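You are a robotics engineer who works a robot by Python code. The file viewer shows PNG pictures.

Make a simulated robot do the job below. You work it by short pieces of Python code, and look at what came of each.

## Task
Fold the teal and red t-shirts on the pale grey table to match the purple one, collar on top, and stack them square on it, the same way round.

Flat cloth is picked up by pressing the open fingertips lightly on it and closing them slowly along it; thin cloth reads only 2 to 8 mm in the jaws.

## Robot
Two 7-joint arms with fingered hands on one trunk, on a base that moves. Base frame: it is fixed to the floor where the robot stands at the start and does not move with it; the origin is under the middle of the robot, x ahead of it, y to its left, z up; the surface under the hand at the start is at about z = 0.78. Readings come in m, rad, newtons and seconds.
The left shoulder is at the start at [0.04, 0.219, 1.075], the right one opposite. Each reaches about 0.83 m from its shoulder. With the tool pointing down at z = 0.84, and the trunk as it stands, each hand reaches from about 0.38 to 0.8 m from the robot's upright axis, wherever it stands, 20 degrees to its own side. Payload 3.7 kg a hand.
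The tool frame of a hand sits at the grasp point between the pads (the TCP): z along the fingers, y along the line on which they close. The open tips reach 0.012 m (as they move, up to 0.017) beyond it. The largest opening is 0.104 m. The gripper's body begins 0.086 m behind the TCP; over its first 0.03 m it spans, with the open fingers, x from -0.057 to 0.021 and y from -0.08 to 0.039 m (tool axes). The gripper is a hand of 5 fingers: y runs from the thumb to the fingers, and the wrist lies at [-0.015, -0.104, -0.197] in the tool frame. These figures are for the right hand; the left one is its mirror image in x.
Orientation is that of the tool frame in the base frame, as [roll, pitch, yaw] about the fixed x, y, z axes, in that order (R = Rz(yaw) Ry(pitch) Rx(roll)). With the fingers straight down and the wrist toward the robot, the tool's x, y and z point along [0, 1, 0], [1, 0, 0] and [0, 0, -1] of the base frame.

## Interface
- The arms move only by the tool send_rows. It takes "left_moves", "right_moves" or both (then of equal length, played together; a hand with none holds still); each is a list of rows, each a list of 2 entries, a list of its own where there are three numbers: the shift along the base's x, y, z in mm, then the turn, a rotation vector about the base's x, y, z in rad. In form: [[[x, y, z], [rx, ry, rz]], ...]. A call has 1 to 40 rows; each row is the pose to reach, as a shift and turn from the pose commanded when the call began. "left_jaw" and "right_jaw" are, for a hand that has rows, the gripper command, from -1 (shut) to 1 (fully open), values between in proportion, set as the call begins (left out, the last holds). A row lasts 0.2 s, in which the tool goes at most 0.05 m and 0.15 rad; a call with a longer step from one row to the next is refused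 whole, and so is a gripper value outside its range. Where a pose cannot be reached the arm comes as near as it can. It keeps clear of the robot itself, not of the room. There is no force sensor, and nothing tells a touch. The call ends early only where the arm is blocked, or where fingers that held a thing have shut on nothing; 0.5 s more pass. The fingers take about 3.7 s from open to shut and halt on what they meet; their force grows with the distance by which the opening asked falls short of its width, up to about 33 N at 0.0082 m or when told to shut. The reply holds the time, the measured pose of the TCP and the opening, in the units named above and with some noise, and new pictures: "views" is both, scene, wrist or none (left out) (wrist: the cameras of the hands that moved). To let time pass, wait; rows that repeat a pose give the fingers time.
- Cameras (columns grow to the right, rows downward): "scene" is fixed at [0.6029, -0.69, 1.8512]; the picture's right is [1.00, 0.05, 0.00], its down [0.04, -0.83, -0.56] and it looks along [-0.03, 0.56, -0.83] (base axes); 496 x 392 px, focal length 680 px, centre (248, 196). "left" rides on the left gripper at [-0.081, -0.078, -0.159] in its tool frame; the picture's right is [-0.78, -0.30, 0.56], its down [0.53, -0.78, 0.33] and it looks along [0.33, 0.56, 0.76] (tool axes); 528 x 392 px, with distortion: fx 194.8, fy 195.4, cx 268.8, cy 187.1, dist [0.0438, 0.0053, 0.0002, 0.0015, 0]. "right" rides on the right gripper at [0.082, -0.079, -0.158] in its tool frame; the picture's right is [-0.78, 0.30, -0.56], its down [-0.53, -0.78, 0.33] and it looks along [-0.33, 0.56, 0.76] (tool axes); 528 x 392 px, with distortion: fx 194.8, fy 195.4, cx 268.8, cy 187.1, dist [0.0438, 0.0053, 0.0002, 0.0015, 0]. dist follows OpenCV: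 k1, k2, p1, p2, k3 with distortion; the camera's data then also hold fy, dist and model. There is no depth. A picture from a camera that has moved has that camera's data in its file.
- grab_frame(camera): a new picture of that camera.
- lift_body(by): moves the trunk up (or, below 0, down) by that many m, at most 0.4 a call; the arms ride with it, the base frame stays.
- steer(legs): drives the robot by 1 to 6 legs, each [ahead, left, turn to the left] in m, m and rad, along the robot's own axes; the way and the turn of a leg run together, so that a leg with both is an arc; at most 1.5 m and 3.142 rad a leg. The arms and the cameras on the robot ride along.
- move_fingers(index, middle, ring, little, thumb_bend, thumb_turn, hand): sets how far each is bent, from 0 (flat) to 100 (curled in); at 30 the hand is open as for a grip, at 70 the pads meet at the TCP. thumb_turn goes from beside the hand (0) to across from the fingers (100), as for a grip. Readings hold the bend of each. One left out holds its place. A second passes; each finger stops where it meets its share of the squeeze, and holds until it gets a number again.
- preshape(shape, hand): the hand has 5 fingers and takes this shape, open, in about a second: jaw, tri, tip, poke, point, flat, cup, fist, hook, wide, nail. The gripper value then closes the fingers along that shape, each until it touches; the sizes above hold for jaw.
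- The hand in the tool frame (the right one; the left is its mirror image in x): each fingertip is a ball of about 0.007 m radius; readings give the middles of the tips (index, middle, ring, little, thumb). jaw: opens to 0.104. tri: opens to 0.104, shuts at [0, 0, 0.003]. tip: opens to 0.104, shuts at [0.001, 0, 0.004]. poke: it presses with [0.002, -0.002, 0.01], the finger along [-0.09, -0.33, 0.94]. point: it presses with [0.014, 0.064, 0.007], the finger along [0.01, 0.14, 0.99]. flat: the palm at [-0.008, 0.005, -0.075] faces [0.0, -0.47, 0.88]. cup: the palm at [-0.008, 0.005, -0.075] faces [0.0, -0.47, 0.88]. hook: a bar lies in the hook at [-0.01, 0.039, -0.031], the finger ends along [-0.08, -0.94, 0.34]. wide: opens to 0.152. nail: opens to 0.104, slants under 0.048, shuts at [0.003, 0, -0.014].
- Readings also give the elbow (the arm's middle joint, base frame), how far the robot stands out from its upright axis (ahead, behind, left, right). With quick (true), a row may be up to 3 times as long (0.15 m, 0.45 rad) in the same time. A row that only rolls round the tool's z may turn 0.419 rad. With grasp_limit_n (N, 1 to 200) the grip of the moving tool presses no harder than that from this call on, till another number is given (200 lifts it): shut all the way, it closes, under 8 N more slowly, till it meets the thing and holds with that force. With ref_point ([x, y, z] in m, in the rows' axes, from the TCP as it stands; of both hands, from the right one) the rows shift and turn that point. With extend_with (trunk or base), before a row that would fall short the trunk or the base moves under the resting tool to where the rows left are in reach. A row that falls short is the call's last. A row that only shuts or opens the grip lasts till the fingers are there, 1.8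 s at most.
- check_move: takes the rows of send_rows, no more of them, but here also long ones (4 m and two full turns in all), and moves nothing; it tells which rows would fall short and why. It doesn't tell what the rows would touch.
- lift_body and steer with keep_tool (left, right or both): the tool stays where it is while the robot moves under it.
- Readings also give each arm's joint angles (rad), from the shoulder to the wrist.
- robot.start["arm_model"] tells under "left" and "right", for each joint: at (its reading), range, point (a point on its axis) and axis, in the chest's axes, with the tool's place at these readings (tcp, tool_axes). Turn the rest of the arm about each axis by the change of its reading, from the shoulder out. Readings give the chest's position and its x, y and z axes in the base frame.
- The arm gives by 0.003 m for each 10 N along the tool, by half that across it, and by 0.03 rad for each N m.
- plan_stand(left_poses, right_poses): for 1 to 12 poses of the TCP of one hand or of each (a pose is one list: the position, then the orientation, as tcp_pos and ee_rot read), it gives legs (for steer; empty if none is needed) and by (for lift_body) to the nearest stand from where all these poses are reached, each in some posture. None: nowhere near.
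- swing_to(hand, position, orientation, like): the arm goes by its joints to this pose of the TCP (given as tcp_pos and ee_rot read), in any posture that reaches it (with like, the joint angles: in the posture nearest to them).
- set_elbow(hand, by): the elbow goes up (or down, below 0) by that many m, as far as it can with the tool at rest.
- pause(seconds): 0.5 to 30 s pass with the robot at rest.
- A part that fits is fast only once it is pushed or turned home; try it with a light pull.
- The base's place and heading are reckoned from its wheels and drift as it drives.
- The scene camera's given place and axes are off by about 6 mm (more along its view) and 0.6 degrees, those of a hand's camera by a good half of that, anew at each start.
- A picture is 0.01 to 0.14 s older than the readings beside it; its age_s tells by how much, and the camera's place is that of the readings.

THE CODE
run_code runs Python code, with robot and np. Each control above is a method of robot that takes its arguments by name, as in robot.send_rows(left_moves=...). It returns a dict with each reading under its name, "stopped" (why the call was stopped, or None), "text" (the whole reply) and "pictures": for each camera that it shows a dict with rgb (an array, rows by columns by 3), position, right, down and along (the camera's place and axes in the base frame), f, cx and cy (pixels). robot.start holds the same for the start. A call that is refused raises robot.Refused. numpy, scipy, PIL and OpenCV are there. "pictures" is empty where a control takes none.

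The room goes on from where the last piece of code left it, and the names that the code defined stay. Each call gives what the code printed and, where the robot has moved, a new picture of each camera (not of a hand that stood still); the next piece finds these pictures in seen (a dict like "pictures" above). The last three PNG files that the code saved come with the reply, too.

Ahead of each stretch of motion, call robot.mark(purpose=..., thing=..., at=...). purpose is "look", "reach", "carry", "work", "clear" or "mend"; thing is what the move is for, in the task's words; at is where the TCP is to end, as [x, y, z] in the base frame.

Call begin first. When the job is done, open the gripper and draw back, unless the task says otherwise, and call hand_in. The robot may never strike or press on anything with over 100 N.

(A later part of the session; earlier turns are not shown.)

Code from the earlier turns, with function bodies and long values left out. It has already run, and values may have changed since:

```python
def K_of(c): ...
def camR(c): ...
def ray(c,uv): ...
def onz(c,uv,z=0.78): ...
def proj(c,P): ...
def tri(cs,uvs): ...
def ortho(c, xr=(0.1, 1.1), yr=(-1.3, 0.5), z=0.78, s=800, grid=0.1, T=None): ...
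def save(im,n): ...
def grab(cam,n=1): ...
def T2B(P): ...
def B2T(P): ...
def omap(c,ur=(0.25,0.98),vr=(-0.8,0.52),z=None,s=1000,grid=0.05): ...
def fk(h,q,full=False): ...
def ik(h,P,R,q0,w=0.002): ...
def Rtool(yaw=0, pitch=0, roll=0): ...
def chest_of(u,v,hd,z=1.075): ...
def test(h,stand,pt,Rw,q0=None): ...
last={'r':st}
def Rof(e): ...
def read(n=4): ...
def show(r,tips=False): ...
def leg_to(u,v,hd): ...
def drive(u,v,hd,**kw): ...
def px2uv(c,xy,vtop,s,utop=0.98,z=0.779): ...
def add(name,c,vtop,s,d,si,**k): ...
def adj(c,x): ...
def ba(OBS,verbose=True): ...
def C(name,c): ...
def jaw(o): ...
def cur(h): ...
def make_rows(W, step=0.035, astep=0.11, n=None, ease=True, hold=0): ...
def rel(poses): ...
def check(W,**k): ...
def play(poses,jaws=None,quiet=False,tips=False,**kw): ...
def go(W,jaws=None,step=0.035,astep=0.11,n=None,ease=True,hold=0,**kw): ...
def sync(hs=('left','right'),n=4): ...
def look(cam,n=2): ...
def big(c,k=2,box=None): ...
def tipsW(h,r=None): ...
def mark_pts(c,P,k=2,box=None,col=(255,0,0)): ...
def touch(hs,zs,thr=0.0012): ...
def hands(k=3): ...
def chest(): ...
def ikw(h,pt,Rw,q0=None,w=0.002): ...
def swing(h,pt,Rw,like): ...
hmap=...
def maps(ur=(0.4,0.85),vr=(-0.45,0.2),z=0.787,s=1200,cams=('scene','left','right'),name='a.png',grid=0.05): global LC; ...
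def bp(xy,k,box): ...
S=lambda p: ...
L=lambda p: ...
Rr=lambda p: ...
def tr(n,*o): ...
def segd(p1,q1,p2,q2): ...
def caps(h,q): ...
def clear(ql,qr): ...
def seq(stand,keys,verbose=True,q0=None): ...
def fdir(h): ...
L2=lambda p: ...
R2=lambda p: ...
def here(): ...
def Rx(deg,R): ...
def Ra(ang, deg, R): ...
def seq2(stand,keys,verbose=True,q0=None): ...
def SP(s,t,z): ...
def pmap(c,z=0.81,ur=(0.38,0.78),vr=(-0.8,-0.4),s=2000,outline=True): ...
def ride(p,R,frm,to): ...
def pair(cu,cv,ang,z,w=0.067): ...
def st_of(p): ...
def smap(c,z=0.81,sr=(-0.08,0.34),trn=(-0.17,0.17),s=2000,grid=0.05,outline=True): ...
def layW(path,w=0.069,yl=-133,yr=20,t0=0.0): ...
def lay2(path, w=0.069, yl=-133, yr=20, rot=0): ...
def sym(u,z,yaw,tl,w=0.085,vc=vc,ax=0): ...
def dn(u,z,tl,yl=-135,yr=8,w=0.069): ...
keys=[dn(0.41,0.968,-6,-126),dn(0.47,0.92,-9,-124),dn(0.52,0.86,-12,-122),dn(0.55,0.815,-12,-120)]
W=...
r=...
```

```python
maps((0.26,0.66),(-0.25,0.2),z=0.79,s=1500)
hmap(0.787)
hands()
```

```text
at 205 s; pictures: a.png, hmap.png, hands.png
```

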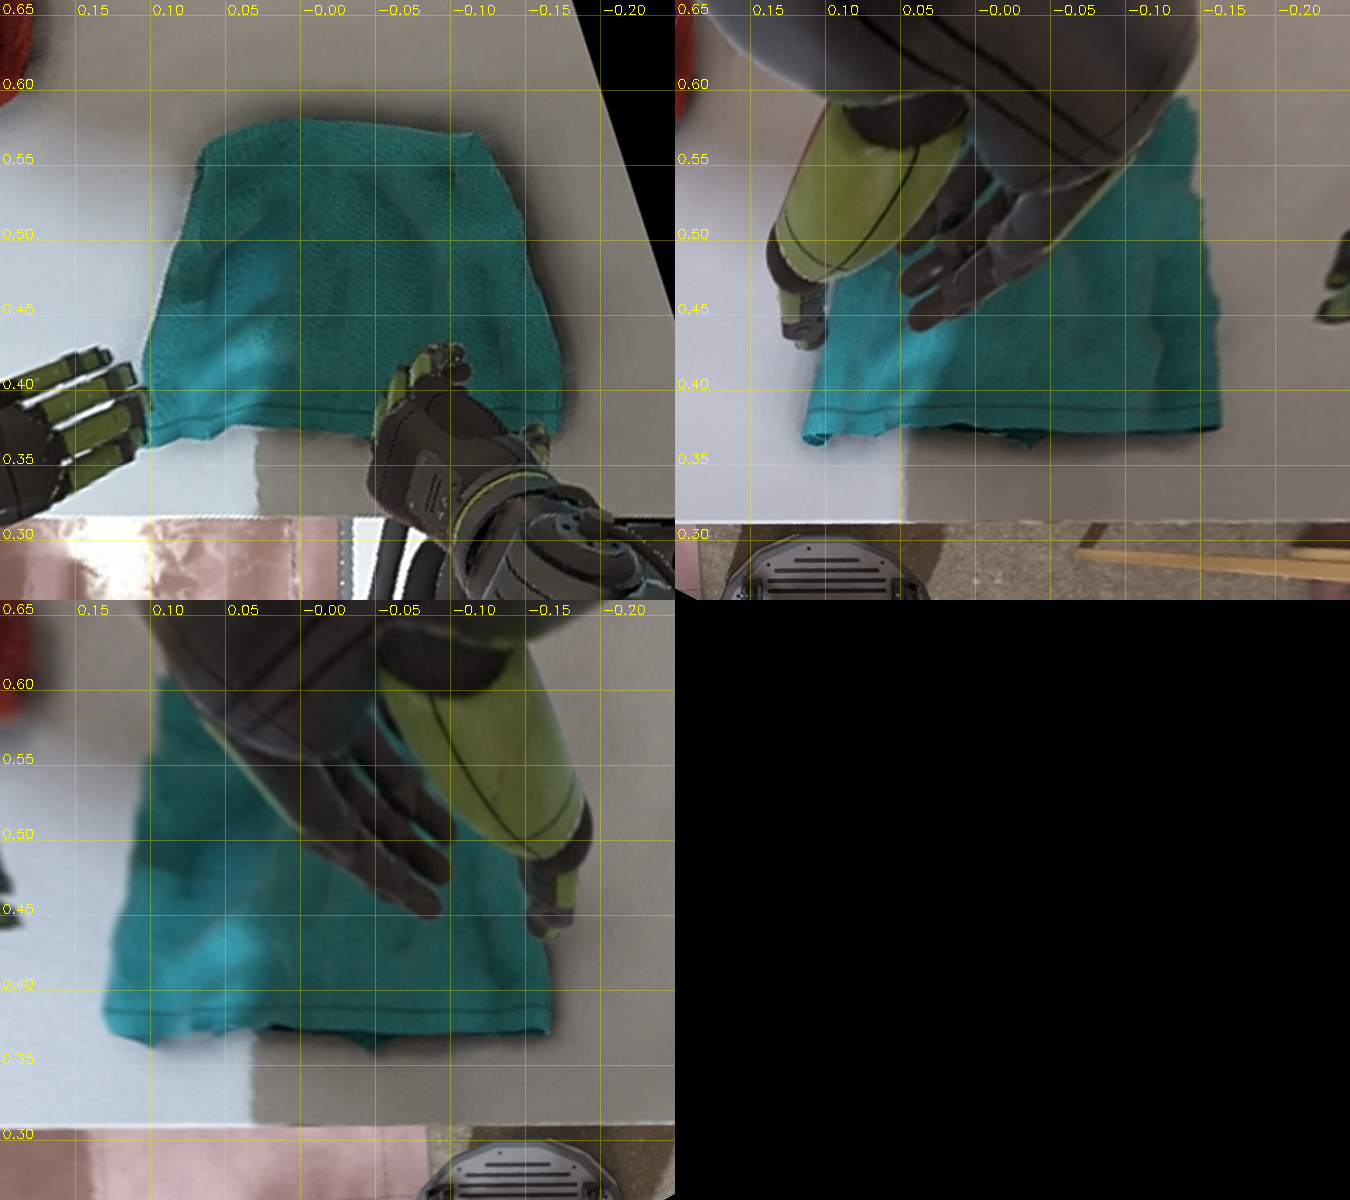

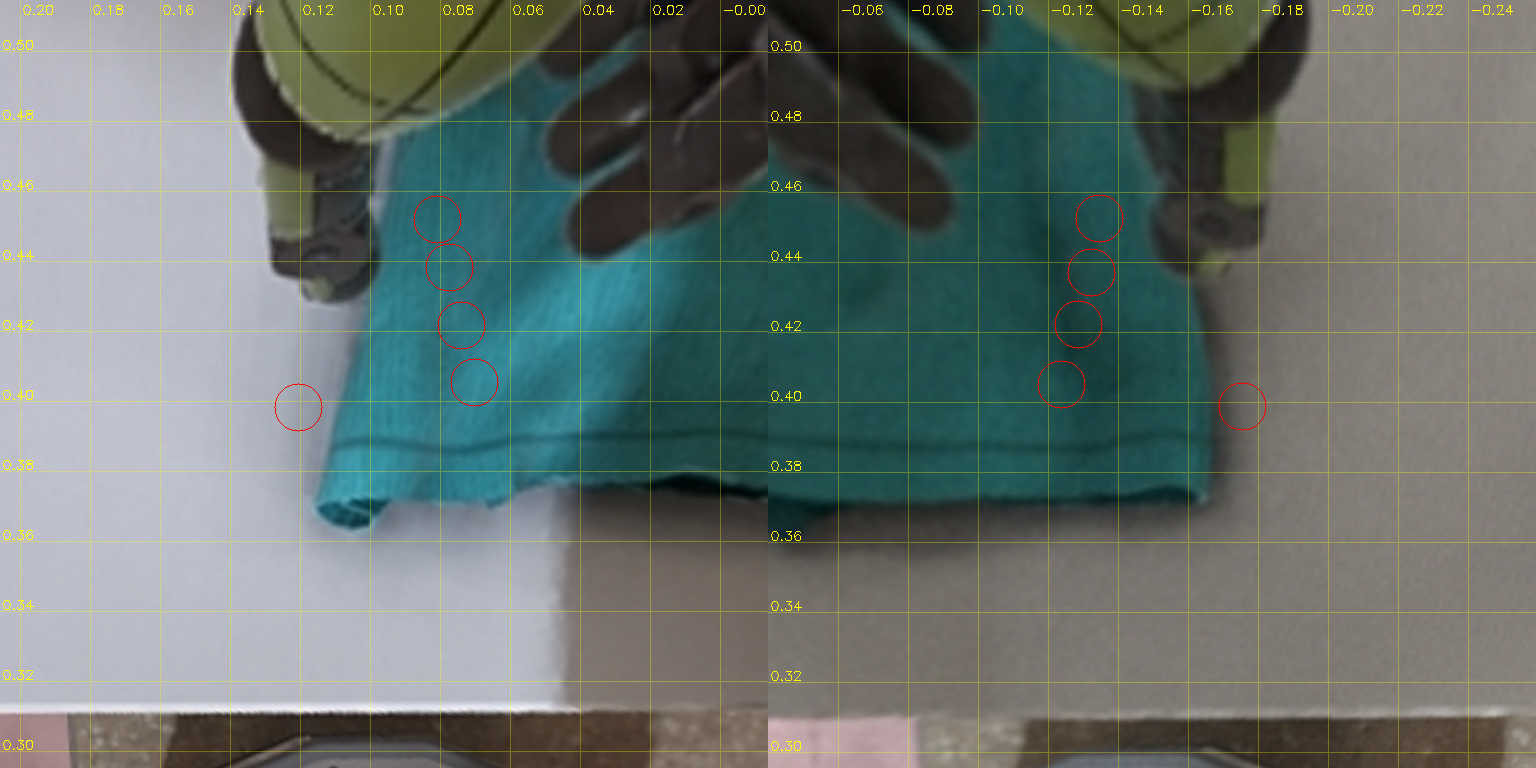

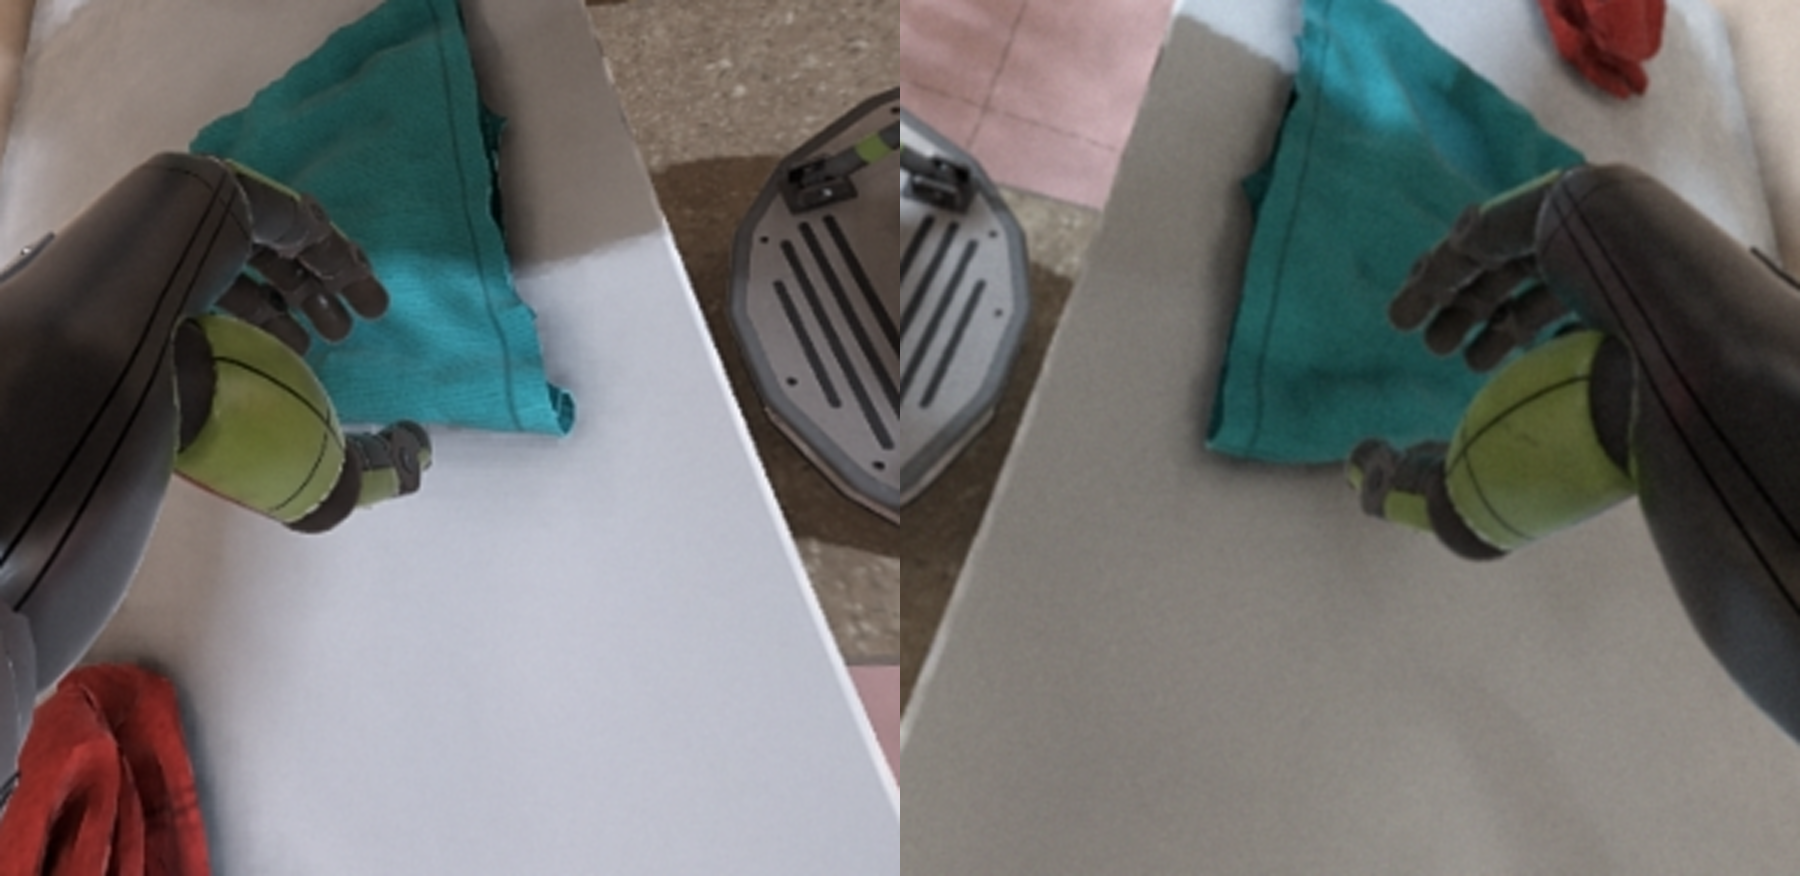

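```python
RL=Rtool(-80,4); RR=Rtool(80,3)
r=go({'left':[((0.391,0.101,0.815),RL),((0.391,0.101,0.797),RL)],'right':[((0.394,-0.155,0.815),RR),((0.394,-0.155,0.798),RR)]},jaws={'left':0.030,'right':0.036},step=0.016,quiet=True)
r=go({'left':[((0.391,0.101,0.788),RL)],'right':[((0.394,-0.155,0.789),RR)]},n=2,hold=1)
hmap(0.785)
```

```text
t 208.5 stopped None
  left T [0.39   0.1017 0.7918] err mm [-1.   0.7  3.8] rot err [-0.002 -0.01   0.004] open 0.0297 q [ 1.06  1.08 -1.35  2.18  1.52 -0.84 -0.43]
  right T [ 0.3944 -0.1547  0.792 ] err mm [0.4 0.3 3. ] rot err [-0.002 -0.002 -0.005] open 0.0386 q [ 1.48  1.1  -1.82  2.17  1.64 -0.67 -0.45]
  base T [ 0.041 -0.023] 0.2 chest z 1.079
at 208 s; pictures: scene, right, left, hmap.png
```

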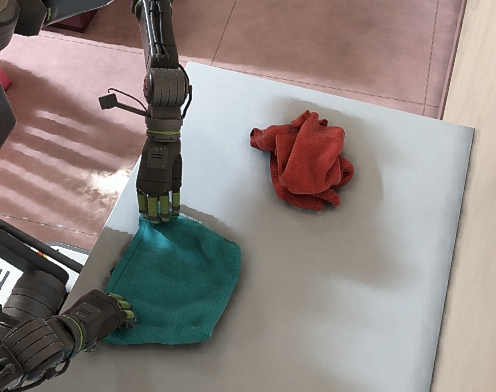

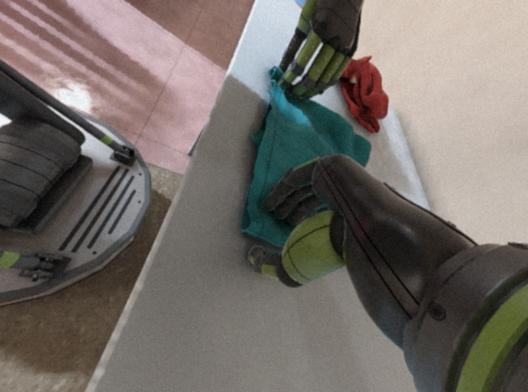

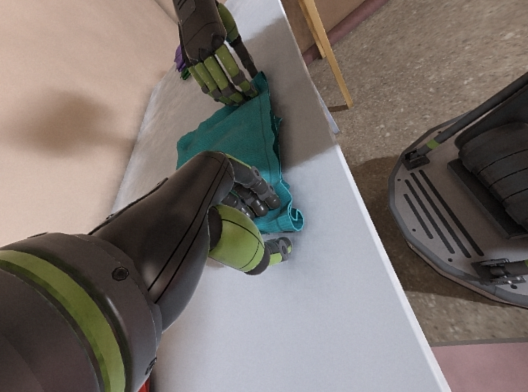

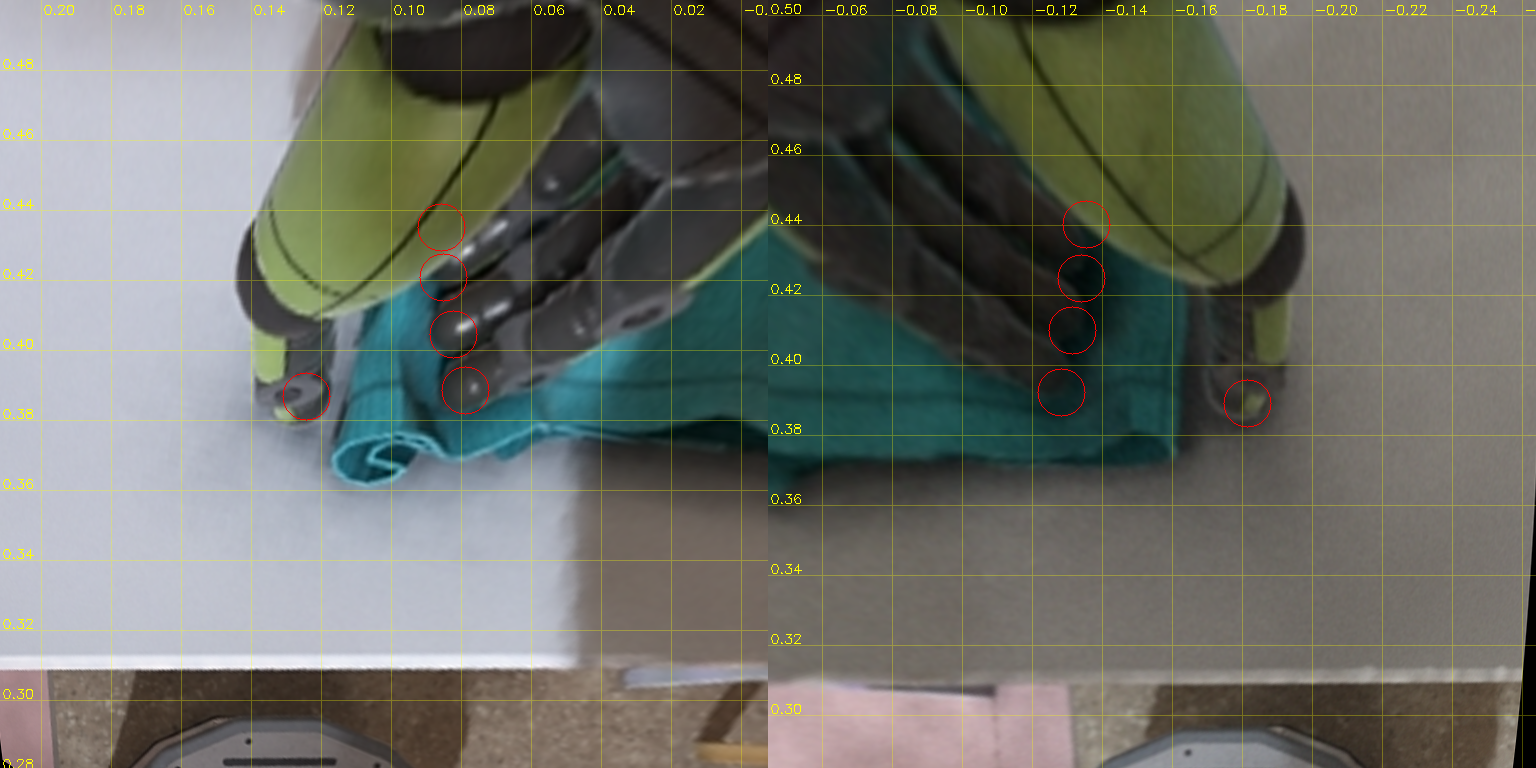

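```python
r=go({'left':[((0.391,0.103,0.7885),RL)],'right':[((0.394,-0.151,0.7895),RR)]},jaws={'left':0.0,'right':0.0},n=6,hold=2,ease=False)
r=go({'left':[((0.398,0.100,0.838),RL)],'right':[((0.401,-0.148,0.838),RR)]},step=0.014)
hands()
```

```text
t 212.0 stopped None
  left T [0.3896 0.1016 0.7928] err mm [-1.4 -1.4  4.3] rot err [-0.001 -0.005  0.002] open 0.0 q [ 1.07  1.09 -1.35  2.19  1.52 -0.84 -0.43]
  right T [ 0.3945 -0.1513  0.7912] err mm [ 0.5 -0.3  1.7] rot err [ 0.003 -0.003 -0.003] open 0.0 q [ 1.48  1.09 -1.82  2.17  1.62 -0.66 -0.44]
  base T [ 0.041 -0.023] 0.2 chest z 1.079
t 213.7 stopped None
  left T [0.397  0.1012 0.8381] err mm [-1.   1.2  0.1] rot err [ 0.005 -0.001  0.003] open 0.0 q [ 1.16  1.08 -1.28  2.2   1.62 -0.95 -0.38]
  right T [ 0.4014 -0.1473  0.8386] err mm [0.4 0.7 0.6] rot err [ 0.001 -0.    -0.005] open 0.0 q [ 1.56  1.1  -1.74  2.19  1.72 -0.77 -0.41]
  base T [ 0.041 -0.023] 0.2 chest z 1.0788
at 214 s; pictures: scene, right, left, hands.png
```

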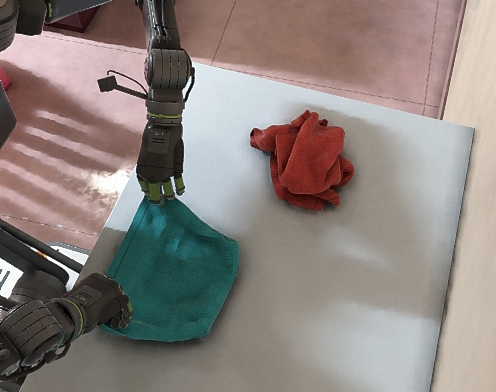

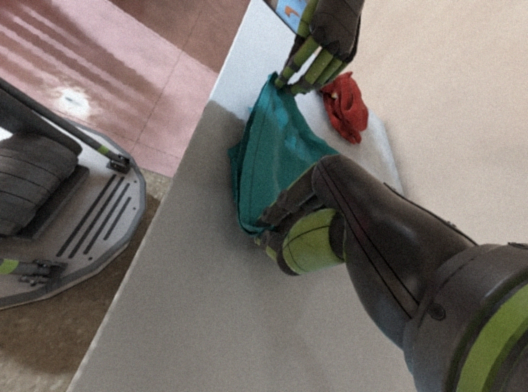

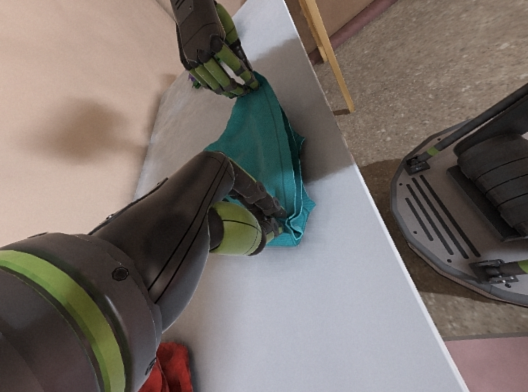

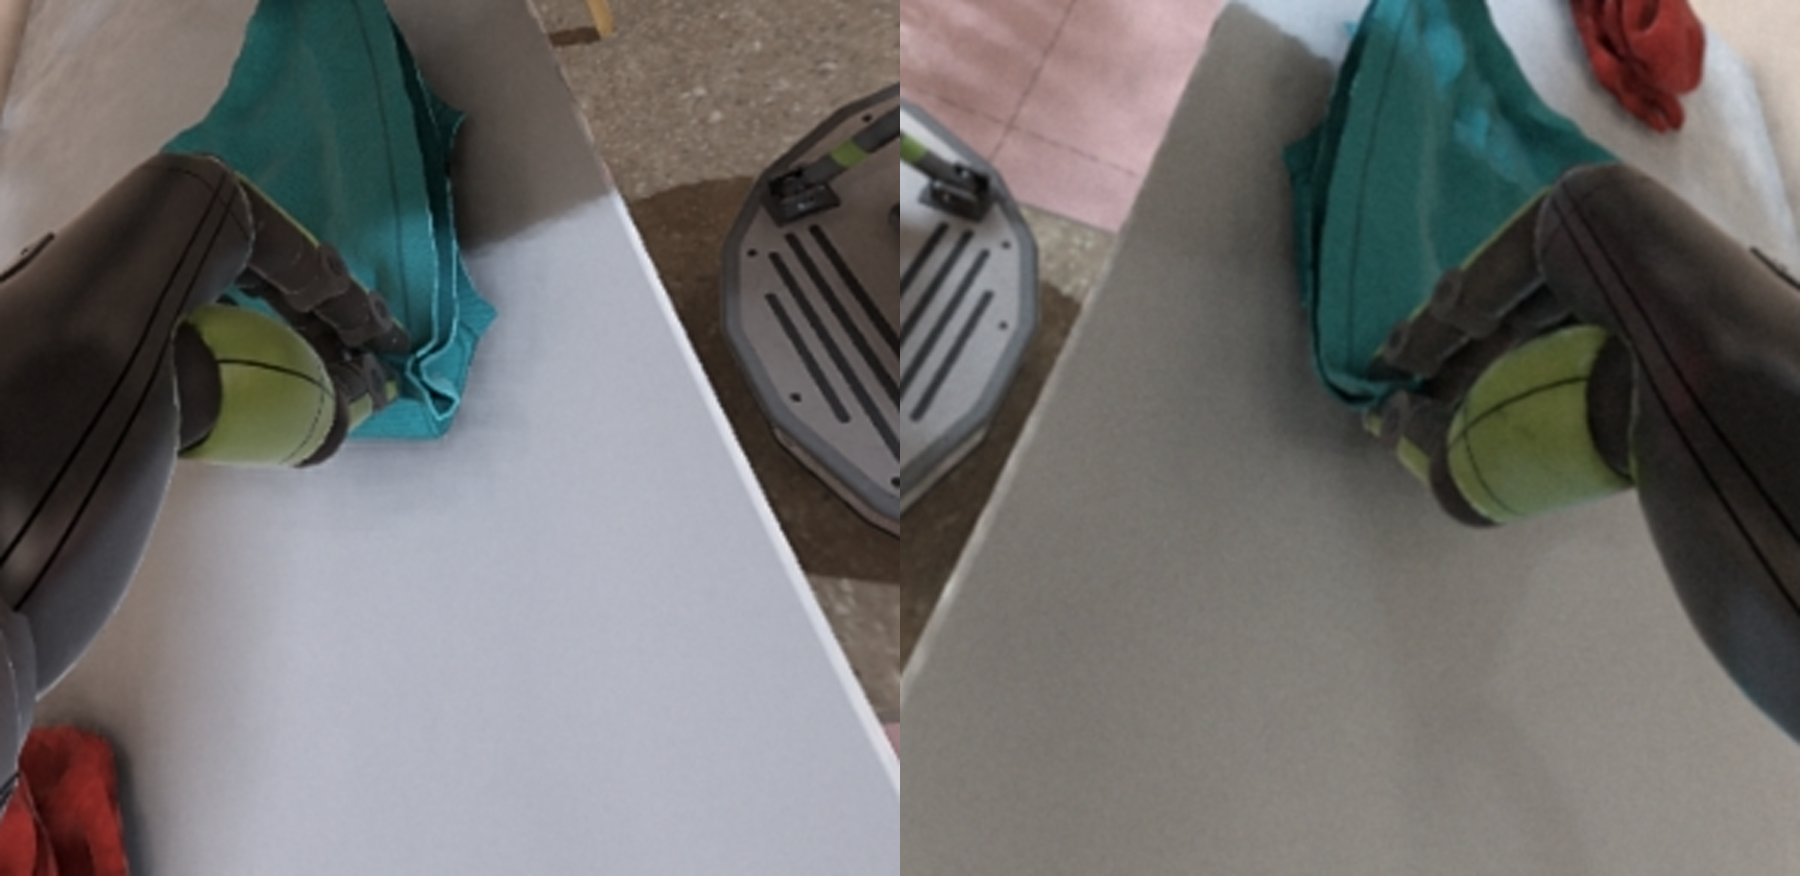

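```python
robot.mark(purpose='mend',thing='teal t-shirt',at=T2B((0.78,0.095,0.835)).tolist())
vm=-0.024
def S(u,z,yaw,tl,w,vc=None): return sym(u,z,yaw,tl,w,vm if vc is None else vc)
k1=[S(0.43,0.885,78,-5,0.122),S(0.475,0.928,75,-10,0.121),S(0.535,0.955,72,-12,0.12)]
k2=[S(0.68,0.94,62,-8,0.12),S(0.75,0.885,52,0,0.12),S(0.782,0.835,45,4,0.12)]
o=seq2(here(),k1,verbose=False); print(o[:3]); print(seq2((0.115,-0.023,0,1.075),k2,q0=o[3])[:3])
print({k:v for k,v in last['r'].items() if 'stand' in k})
def KW(keys): return {'left':[k[0] for k in keys],'right':[k[1] for k in keys]}
```

```text
(np.float64(0.0), np.float64(0.142), np.float64(1.034))
 l e=0 q=[ 1.5  0.6 -1.3  1.2  1.8 -1.3 -0.4] el=[0.43 0.35 1.07] r e=0 q=[ 1.7  0.6 -1.6  1.2  2.1 -1.2 -0.5] el=[ 0.42 -0.4   1.12] clr=151 fing-fing
 l e=0 q=[ 1.5  0.5 -1.3  1.1  1.6 -1.1 -0.4] el=[0.44 0.33 1.05] r e=0 q=[ 1.6  0.5 -1.7  1.1  1.9 -0.9 -0.4] el=[ 0.44 -0.38  1.09] clr=159 fing-fing
 l e=0 q=[ 1.4  0.4 -1.4  1.   1.5 -0.9 -0.3] el=[0.44 0.31 1.03] r e=0 q=[ 1.6  0.5 -1.7  1.   1.8 -0.7 -0.3] el=[ 0.45 -0.36  1.07] clr=166 fing-fing
(np.float64(0.0), np.float64(0.151), np.float64(1.025))
{'stands out': [0.42, 0.39, 0.56, 0.56]}
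at 214 s; pictures: none, as the robot has not moved
```

```python
k2=[S(0.68,0.94,66,-8,0.12),S(0.75,0.885,60,-3,0.12),S(0.78,0.835,56,2,0.12)]
print(seq2((0.113,-0.023,0,1.075),k2,q0=o[3],verbose=False)[:3])
r=go(KW(k1),step=0.025)
if not r['stopped']: r=drive(0.113,-0.023,0)
r=check(KW(k2),step=0.022)
if 'every row' in r['text']: r=go(KW(k2),step=0.022)
```

```text
(np.float64(0.0), np.float64(0.147), np.float64(1.027))
t 216.1 stopped None
  left T [0.5337 0.0969 0.9554] err mm [-1.3  0.9  0.4] rot err [-0.    -0.002 -0.005] open 0.0 q [ 1.52  0.68 -1.24  1.48  1.91 -1.41 -0.39]
  right T [ 0.5352 -0.1433  0.9551] err mm [0.2 0.7 0.1] rot err [ 0.003 -0.     0.002] open 0.0 q [ 1.77  0.72 -1.63  1.48  2.16 -1.22 -0.5 ]
  base T [ 0.041 -0.023] 0.2 chest z 1.0777
t 217.9 stopped None
  left T [0.6066 0.0956 0.9546] err mm [0. 0. 0.] rot err [0. 0. 0.] open 0.0 q [ 1.52  0.68 -1.24  1.48  1.92 -1.41 -0.39]
  right T [ 0.6072 -0.1451  0.9548] err mm [0. 0. 0.] rot err [0. 0. 0.] open 0.0 q [ 1.77  0.72 -1.63  1.48  2.15 -1.22 -0.49]
  base T [ 0.116 -0.022] -0.1 chest z 1.0778
13 rows: every row is in reach
left fingertips at the last pose, as now bent (base frame): [[0.774, -0.118, 0.83], [0.792, -0.114, 0.831], [0.805, -0.1, 0.836], [0.82, -0.097, 0.848], [0.78, -0.106, 0.833]]
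right fingertips at the last pose, as now bent (base frame): [[0.713, -0.336, 0.831], [0.721, -0.352, 0.832], [0.733, -0.361, 0.836], [0.745, -0.372, 0.848], [0.708, -0.347, 0.834]]
t 221.2 stopped None
  left T [0.7805 0.0966 0.8346] err mm [ 0.5  0.6 -0.4] rot err [-0.    -0.001 -0.001] open 0.0 q [ 1.39  0.39 -1.32  0.86  1.67 -1.02 -0.64]
  right T [ 0.7802 -0.1448  0.8343] err mm [ 0.2 -0.8 -0.7] rot err [-0.    -0.002  0.002] open 0.0 q [ 1.52  0.41 -1.64  0.87  1.97 -0.9  -0.69]
  base T [ 0.116 -0.022] -0.1 chest z 1.0774
at 221 s; pictures: scene, right, left
```

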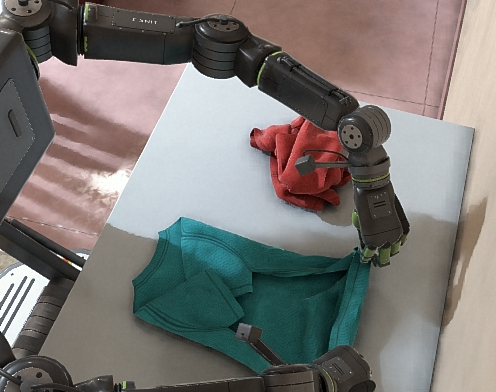

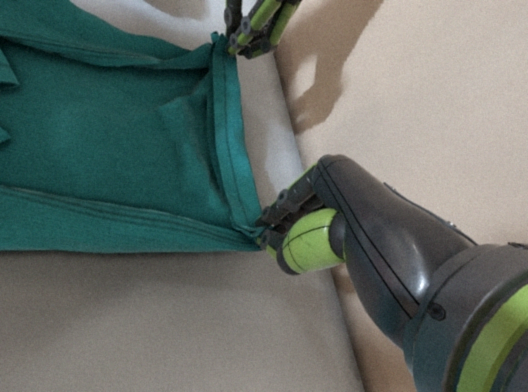

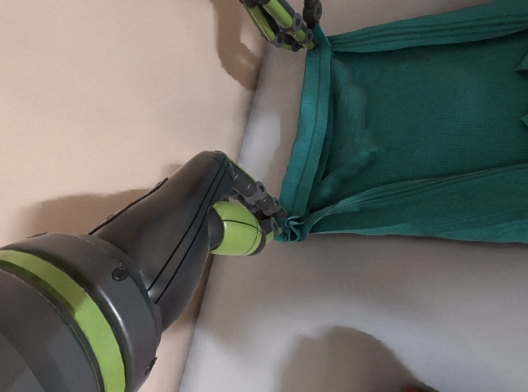

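```python
maps((0.32,0.88),(-0.25,0.2),z=0.79,s=1300)
hands()
```

```text
at 221 s; pictures: a.png, hands.png
```

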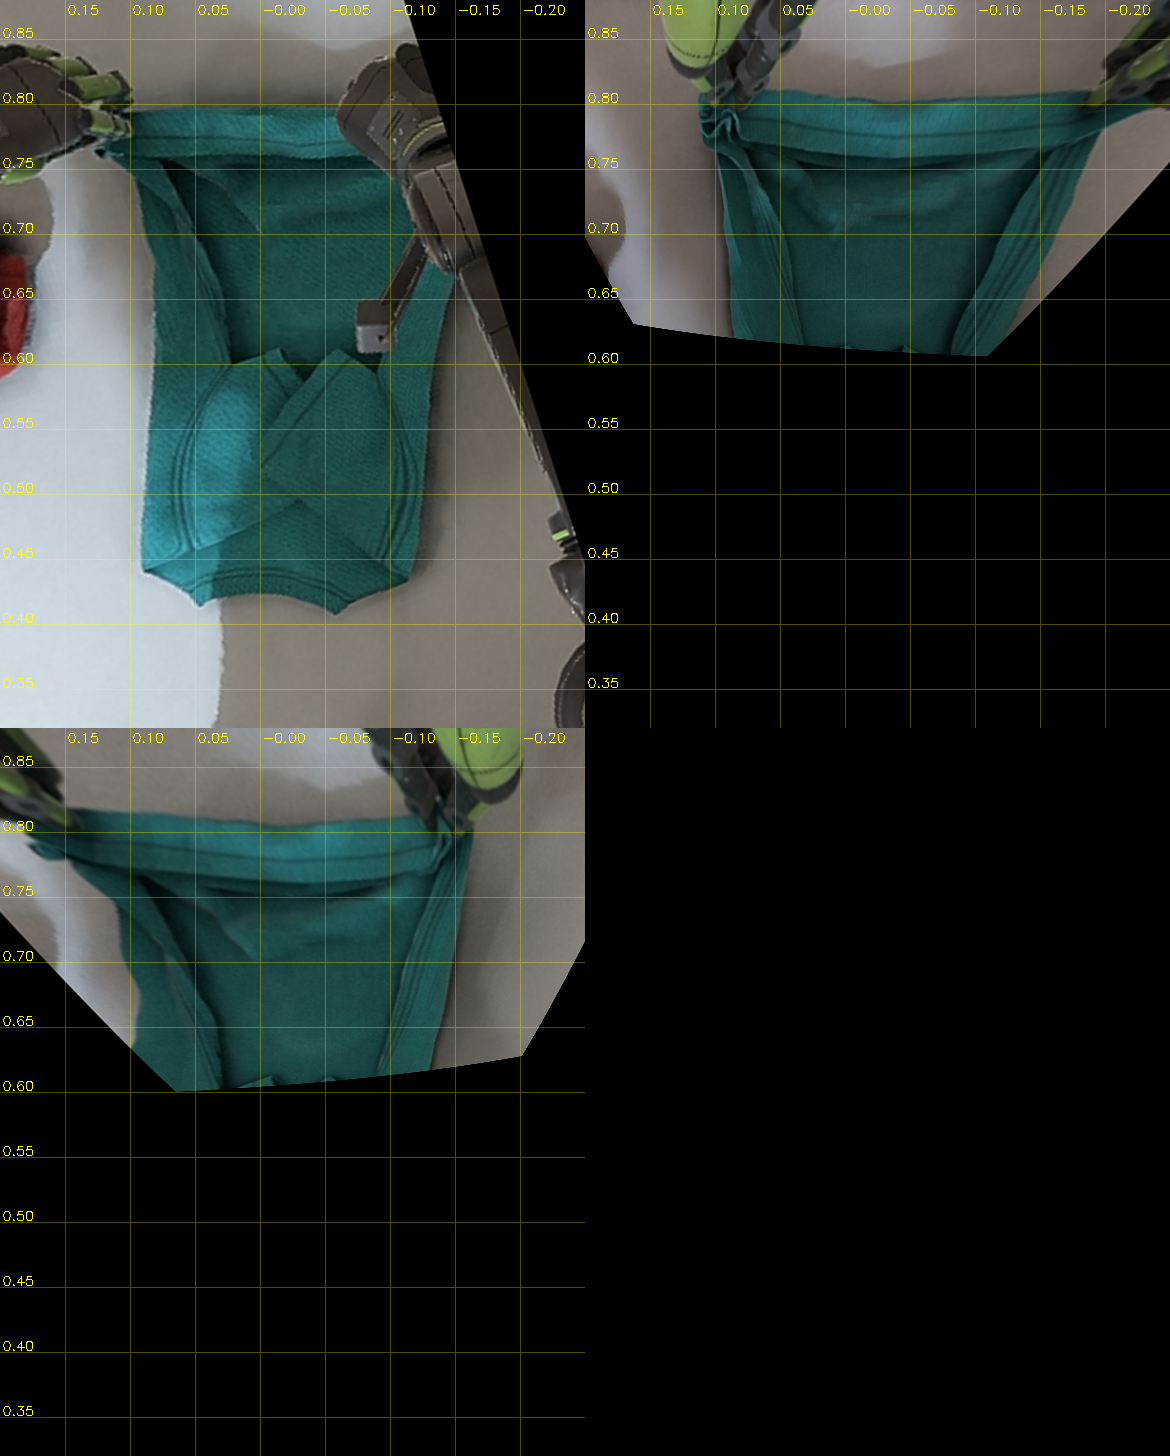

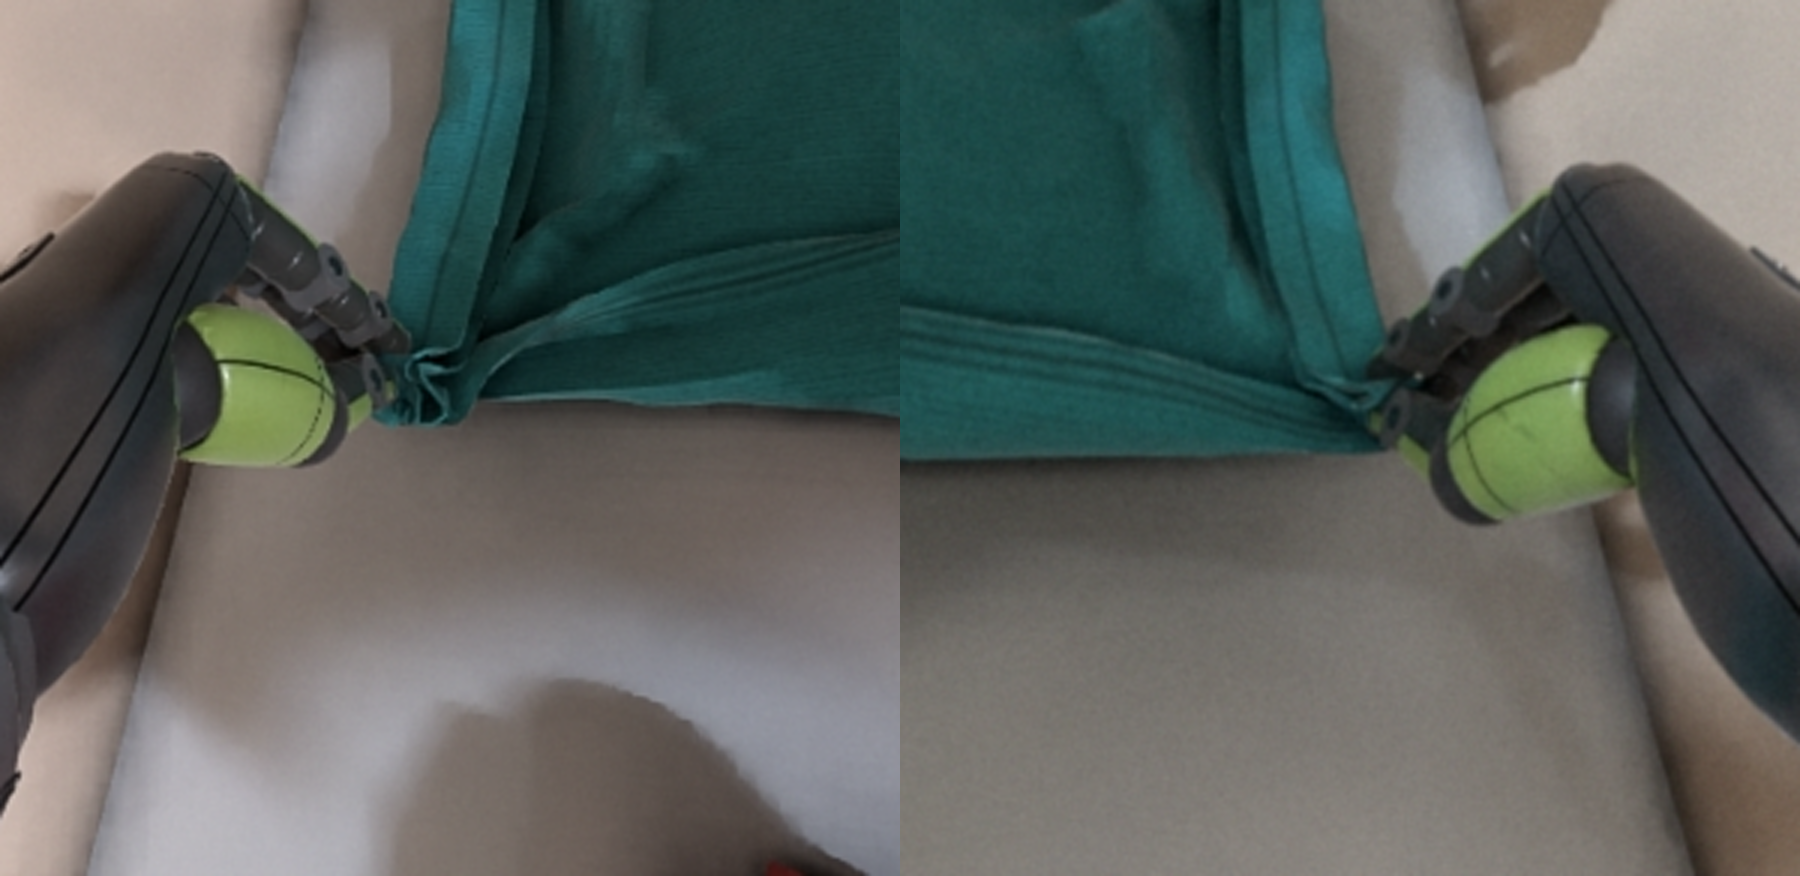

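```python
r=go(KW([S(0.782,0.838,56,0,0.12)]),jaws={'left':0.036,'right':0.036},n=2,hold=3,quiet=True)
kk=[S(0.80,0.848,50,8,0.125),S(0.80,0.885,45,10,0.13)]
r=check(KW(kk),step=0.02)
if 'every row' in r['text']: r=go(KW(kk),step=0.02)
```

```text
5 rows: every row is in reach
left fingertips at the last pose, as now bent (base frame): [[0.808, -0.13, 0.883], [0.823, -0.121, 0.885], [0.836, -0.113, 0.89], [0.848, -0.107, 0.905], [0.788, -0.082, 0.879]]
right fingertips at the last pose, as now bent (base frame): [[0.751, -0.338, 0.883], [0.76, -0.353, 0.885], [0.767, -0.367, 0.891], [0.774, -0.379, 0.905], [0.711, -0.369, 0.879]]
t 224.9 stopped None
  left T [0.8003 0.1058 0.885 ] err mm [ 0.3 -0.2  0. ] rot err [-0.     0.002  0.001] open 0.036 q [ 1.45  0.49 -1.35  1.07  1.48 -0.88 -0.29]
  right T [ 0.7992 -0.1537  0.8848] err mm [-0.8  0.3 -0.2] rot err [ 0.002 -0.002  0.005] open 0.036 q [ 1.66  0.5  -1.77  1.08  1.82 -0.69 -0.33]
  base T [ 0.116 -0.022] -0.1 chest z 1.0778
at 225 s; pictures: scene, right, left
```

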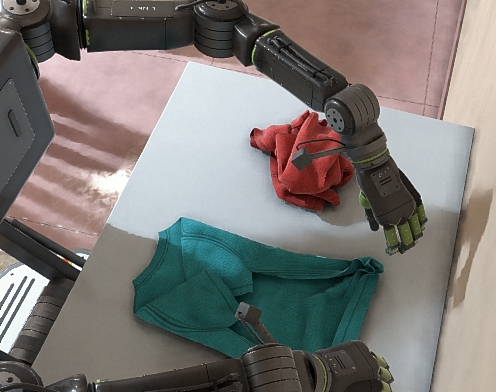

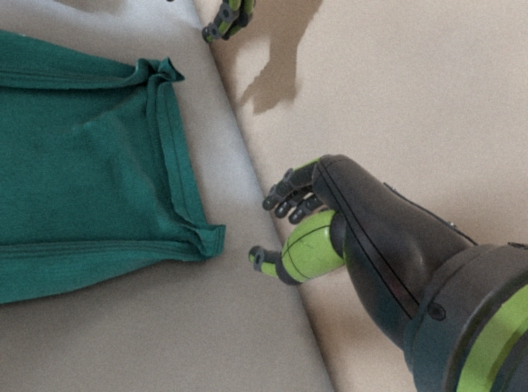

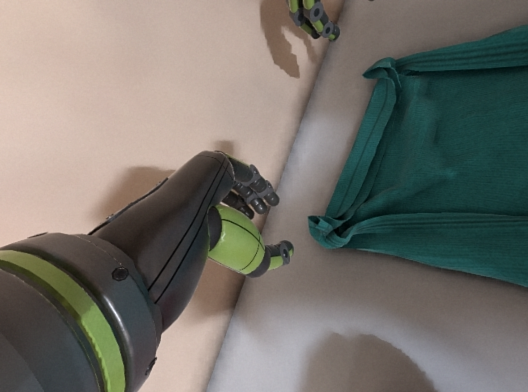

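```python
maps((0.36,0.92),(-0.25,0.2),z=0.785,s=1300)
hands()
```

```text
at 225 s; pictures: a.png, hands.png
```

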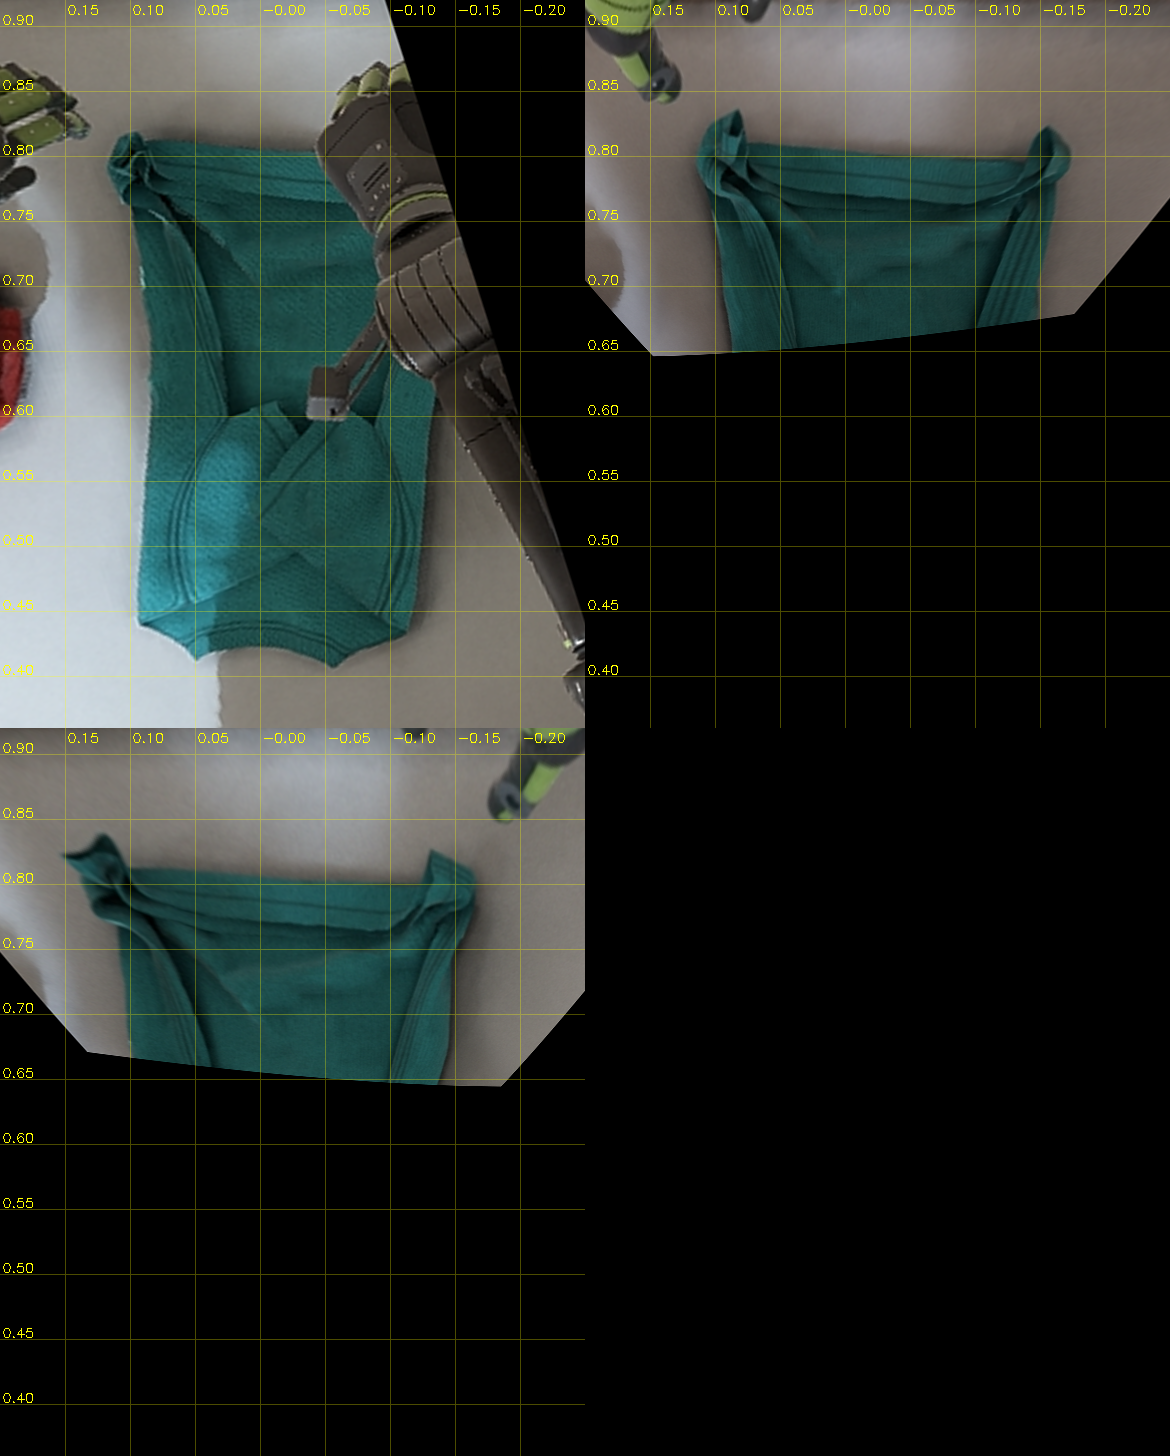

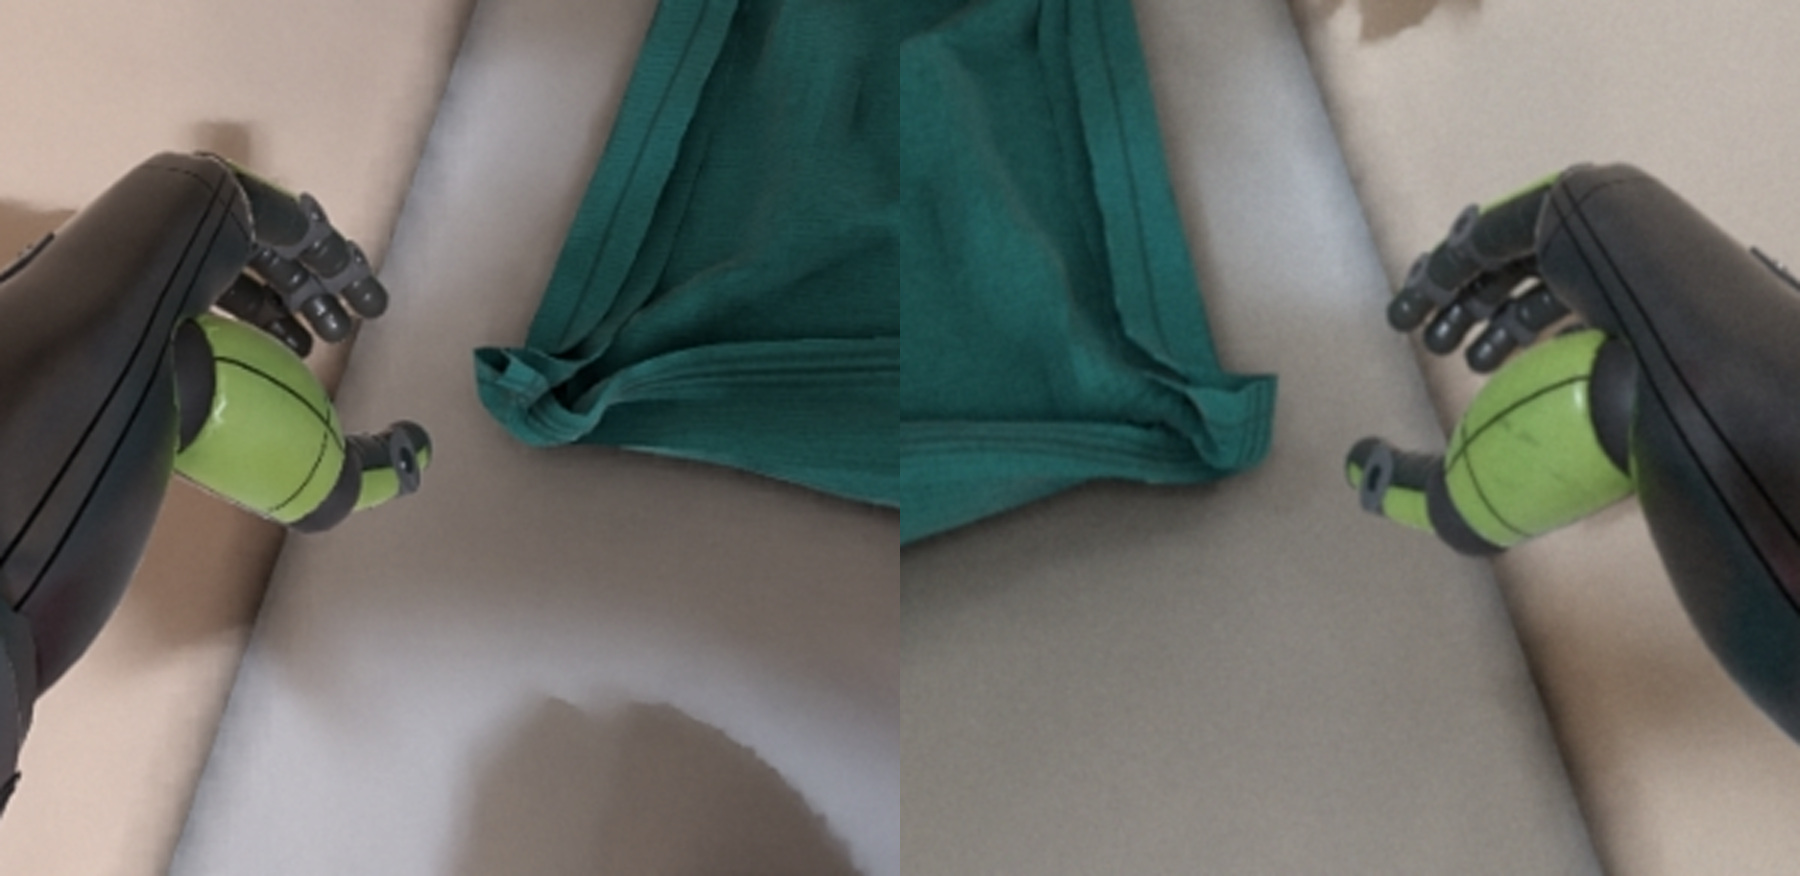

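```python
robot.mark(purpose='mend',thing='teal t-shirt',at=T2B((0.86,0.04,0.80)).tolist())
def S2(u,zl,zr,yaw,tl,w,vc=-0.026):
    k=sym(u,zl,yaw,tl,w,vc); return [k[0],((k[1][0][0],k[1][0][1],zr),k[1][1])]
kk=[S2(0.755,0.862,0.862,25,7,0.09),S2(0.735,0.82,0.82,14,5,0.072),S2(0.735,0.7955,0.797,12,5,0.07)]
k3=[S2(0.79,0.7965,0.798,12,6,0.07),S2(0.84,0.797,0.7985,12,9,0.07),S2(0.866,0.803,0.8045,12,12,0.07),S2(0.86,0.85,0.85,14,14,0.08)]
print(seq2(here(),kk+k3,verbose=False)[:3])
r=check(KW(kk),step=0.022); r2=check(KW(kk+k3),step=0.05,astep=0.14)
if 'every row' in r['text'] and 'every row' in r2['text']:
    r=go(KW(kk),jaws={'left':0.012,'right':0.012},step=0.022)
    r=go(KW(k3),step=0.016)
```

```text
(np.float64(0.0001), np.float64(-0.049), np.float64(0.991))
9 rows: every row is in reach
left fingertips at the last pose, as now bent (base frame): [[0.742, -0.165, 0.793], [0.749, -0.149, 0.794], [0.756, -0.135, 0.797], [0.765, -0.123, 0.811], [0.699, -0.136, 0.79]]
right fingertips at the last pose, as now bent (base frame): [[0.71, -0.278, 0.795], [0.709, -0.295, 0.795], [0.708, -0.312, 0.799], [0.708, -0.327, 0.812], [0.659, -0.282, 0.792]]
11 rows: every row is in reach
left fingertips at the last pose, as now bent (base frame): [[0.864, -0.188, 0.852], [0.872, -0.173, 0.853], [0.879, -0.159, 0.856], [0.886, -0.146, 0.871], [0.824, -0.158, 0.841]]
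right fingertips at the last pose, as now bent (base frame): [[0.828, -0.319, 0.851], [0.828, -0.336, 0.852], [0.826, -0.353, 0.857], [0.825, -0.367, 0.87], [0.778, -0.325, 0.841]]
t 227.3 stopped None
  left T [0.7346 0.0436 0.7951] err mm [-0.4 -0.4 -0.4] rot err [-0.001  0.005  0.003] open 0.0122 q [ 1.35  0.44 -1.53  1.44  0.78 -1.02  0.99]
  right T [ 0.7339 -0.0956  0.797 ] err mm [-1.1  0.4  0. ] rot err [-0.002 -0.001 -0.001] open 0.0106 q [ 1.7   0.39 -2.09  1.46  0.96 -0.74  1.28]
  base T [ 0.116 -0.022] -0.1 chest z 1.0778
t 230.9 stopped None
  left T [0.8602 0.0542 0.8498] err mm [ 0.2  0.2 -0.2] rot err [0.003 0.002 0.003] open 0.0122 q [ 1.44  0.22 -1.49  0.85  0.94 -0.75  0.6 ]
  right T [ 0.8592 -0.1063  0.8493] err mm [-0.8 -0.3 -0.7] rot err [-0.003  0.004  0.003] open 0.0106 q [ 1.65  0.21 -2.02  0.87  1.29 -0.54  0.74]
  base T [ 0.116 -0.022] -0.1 chest z 1.0775
at 231 s; pictures: scene, right, left
```

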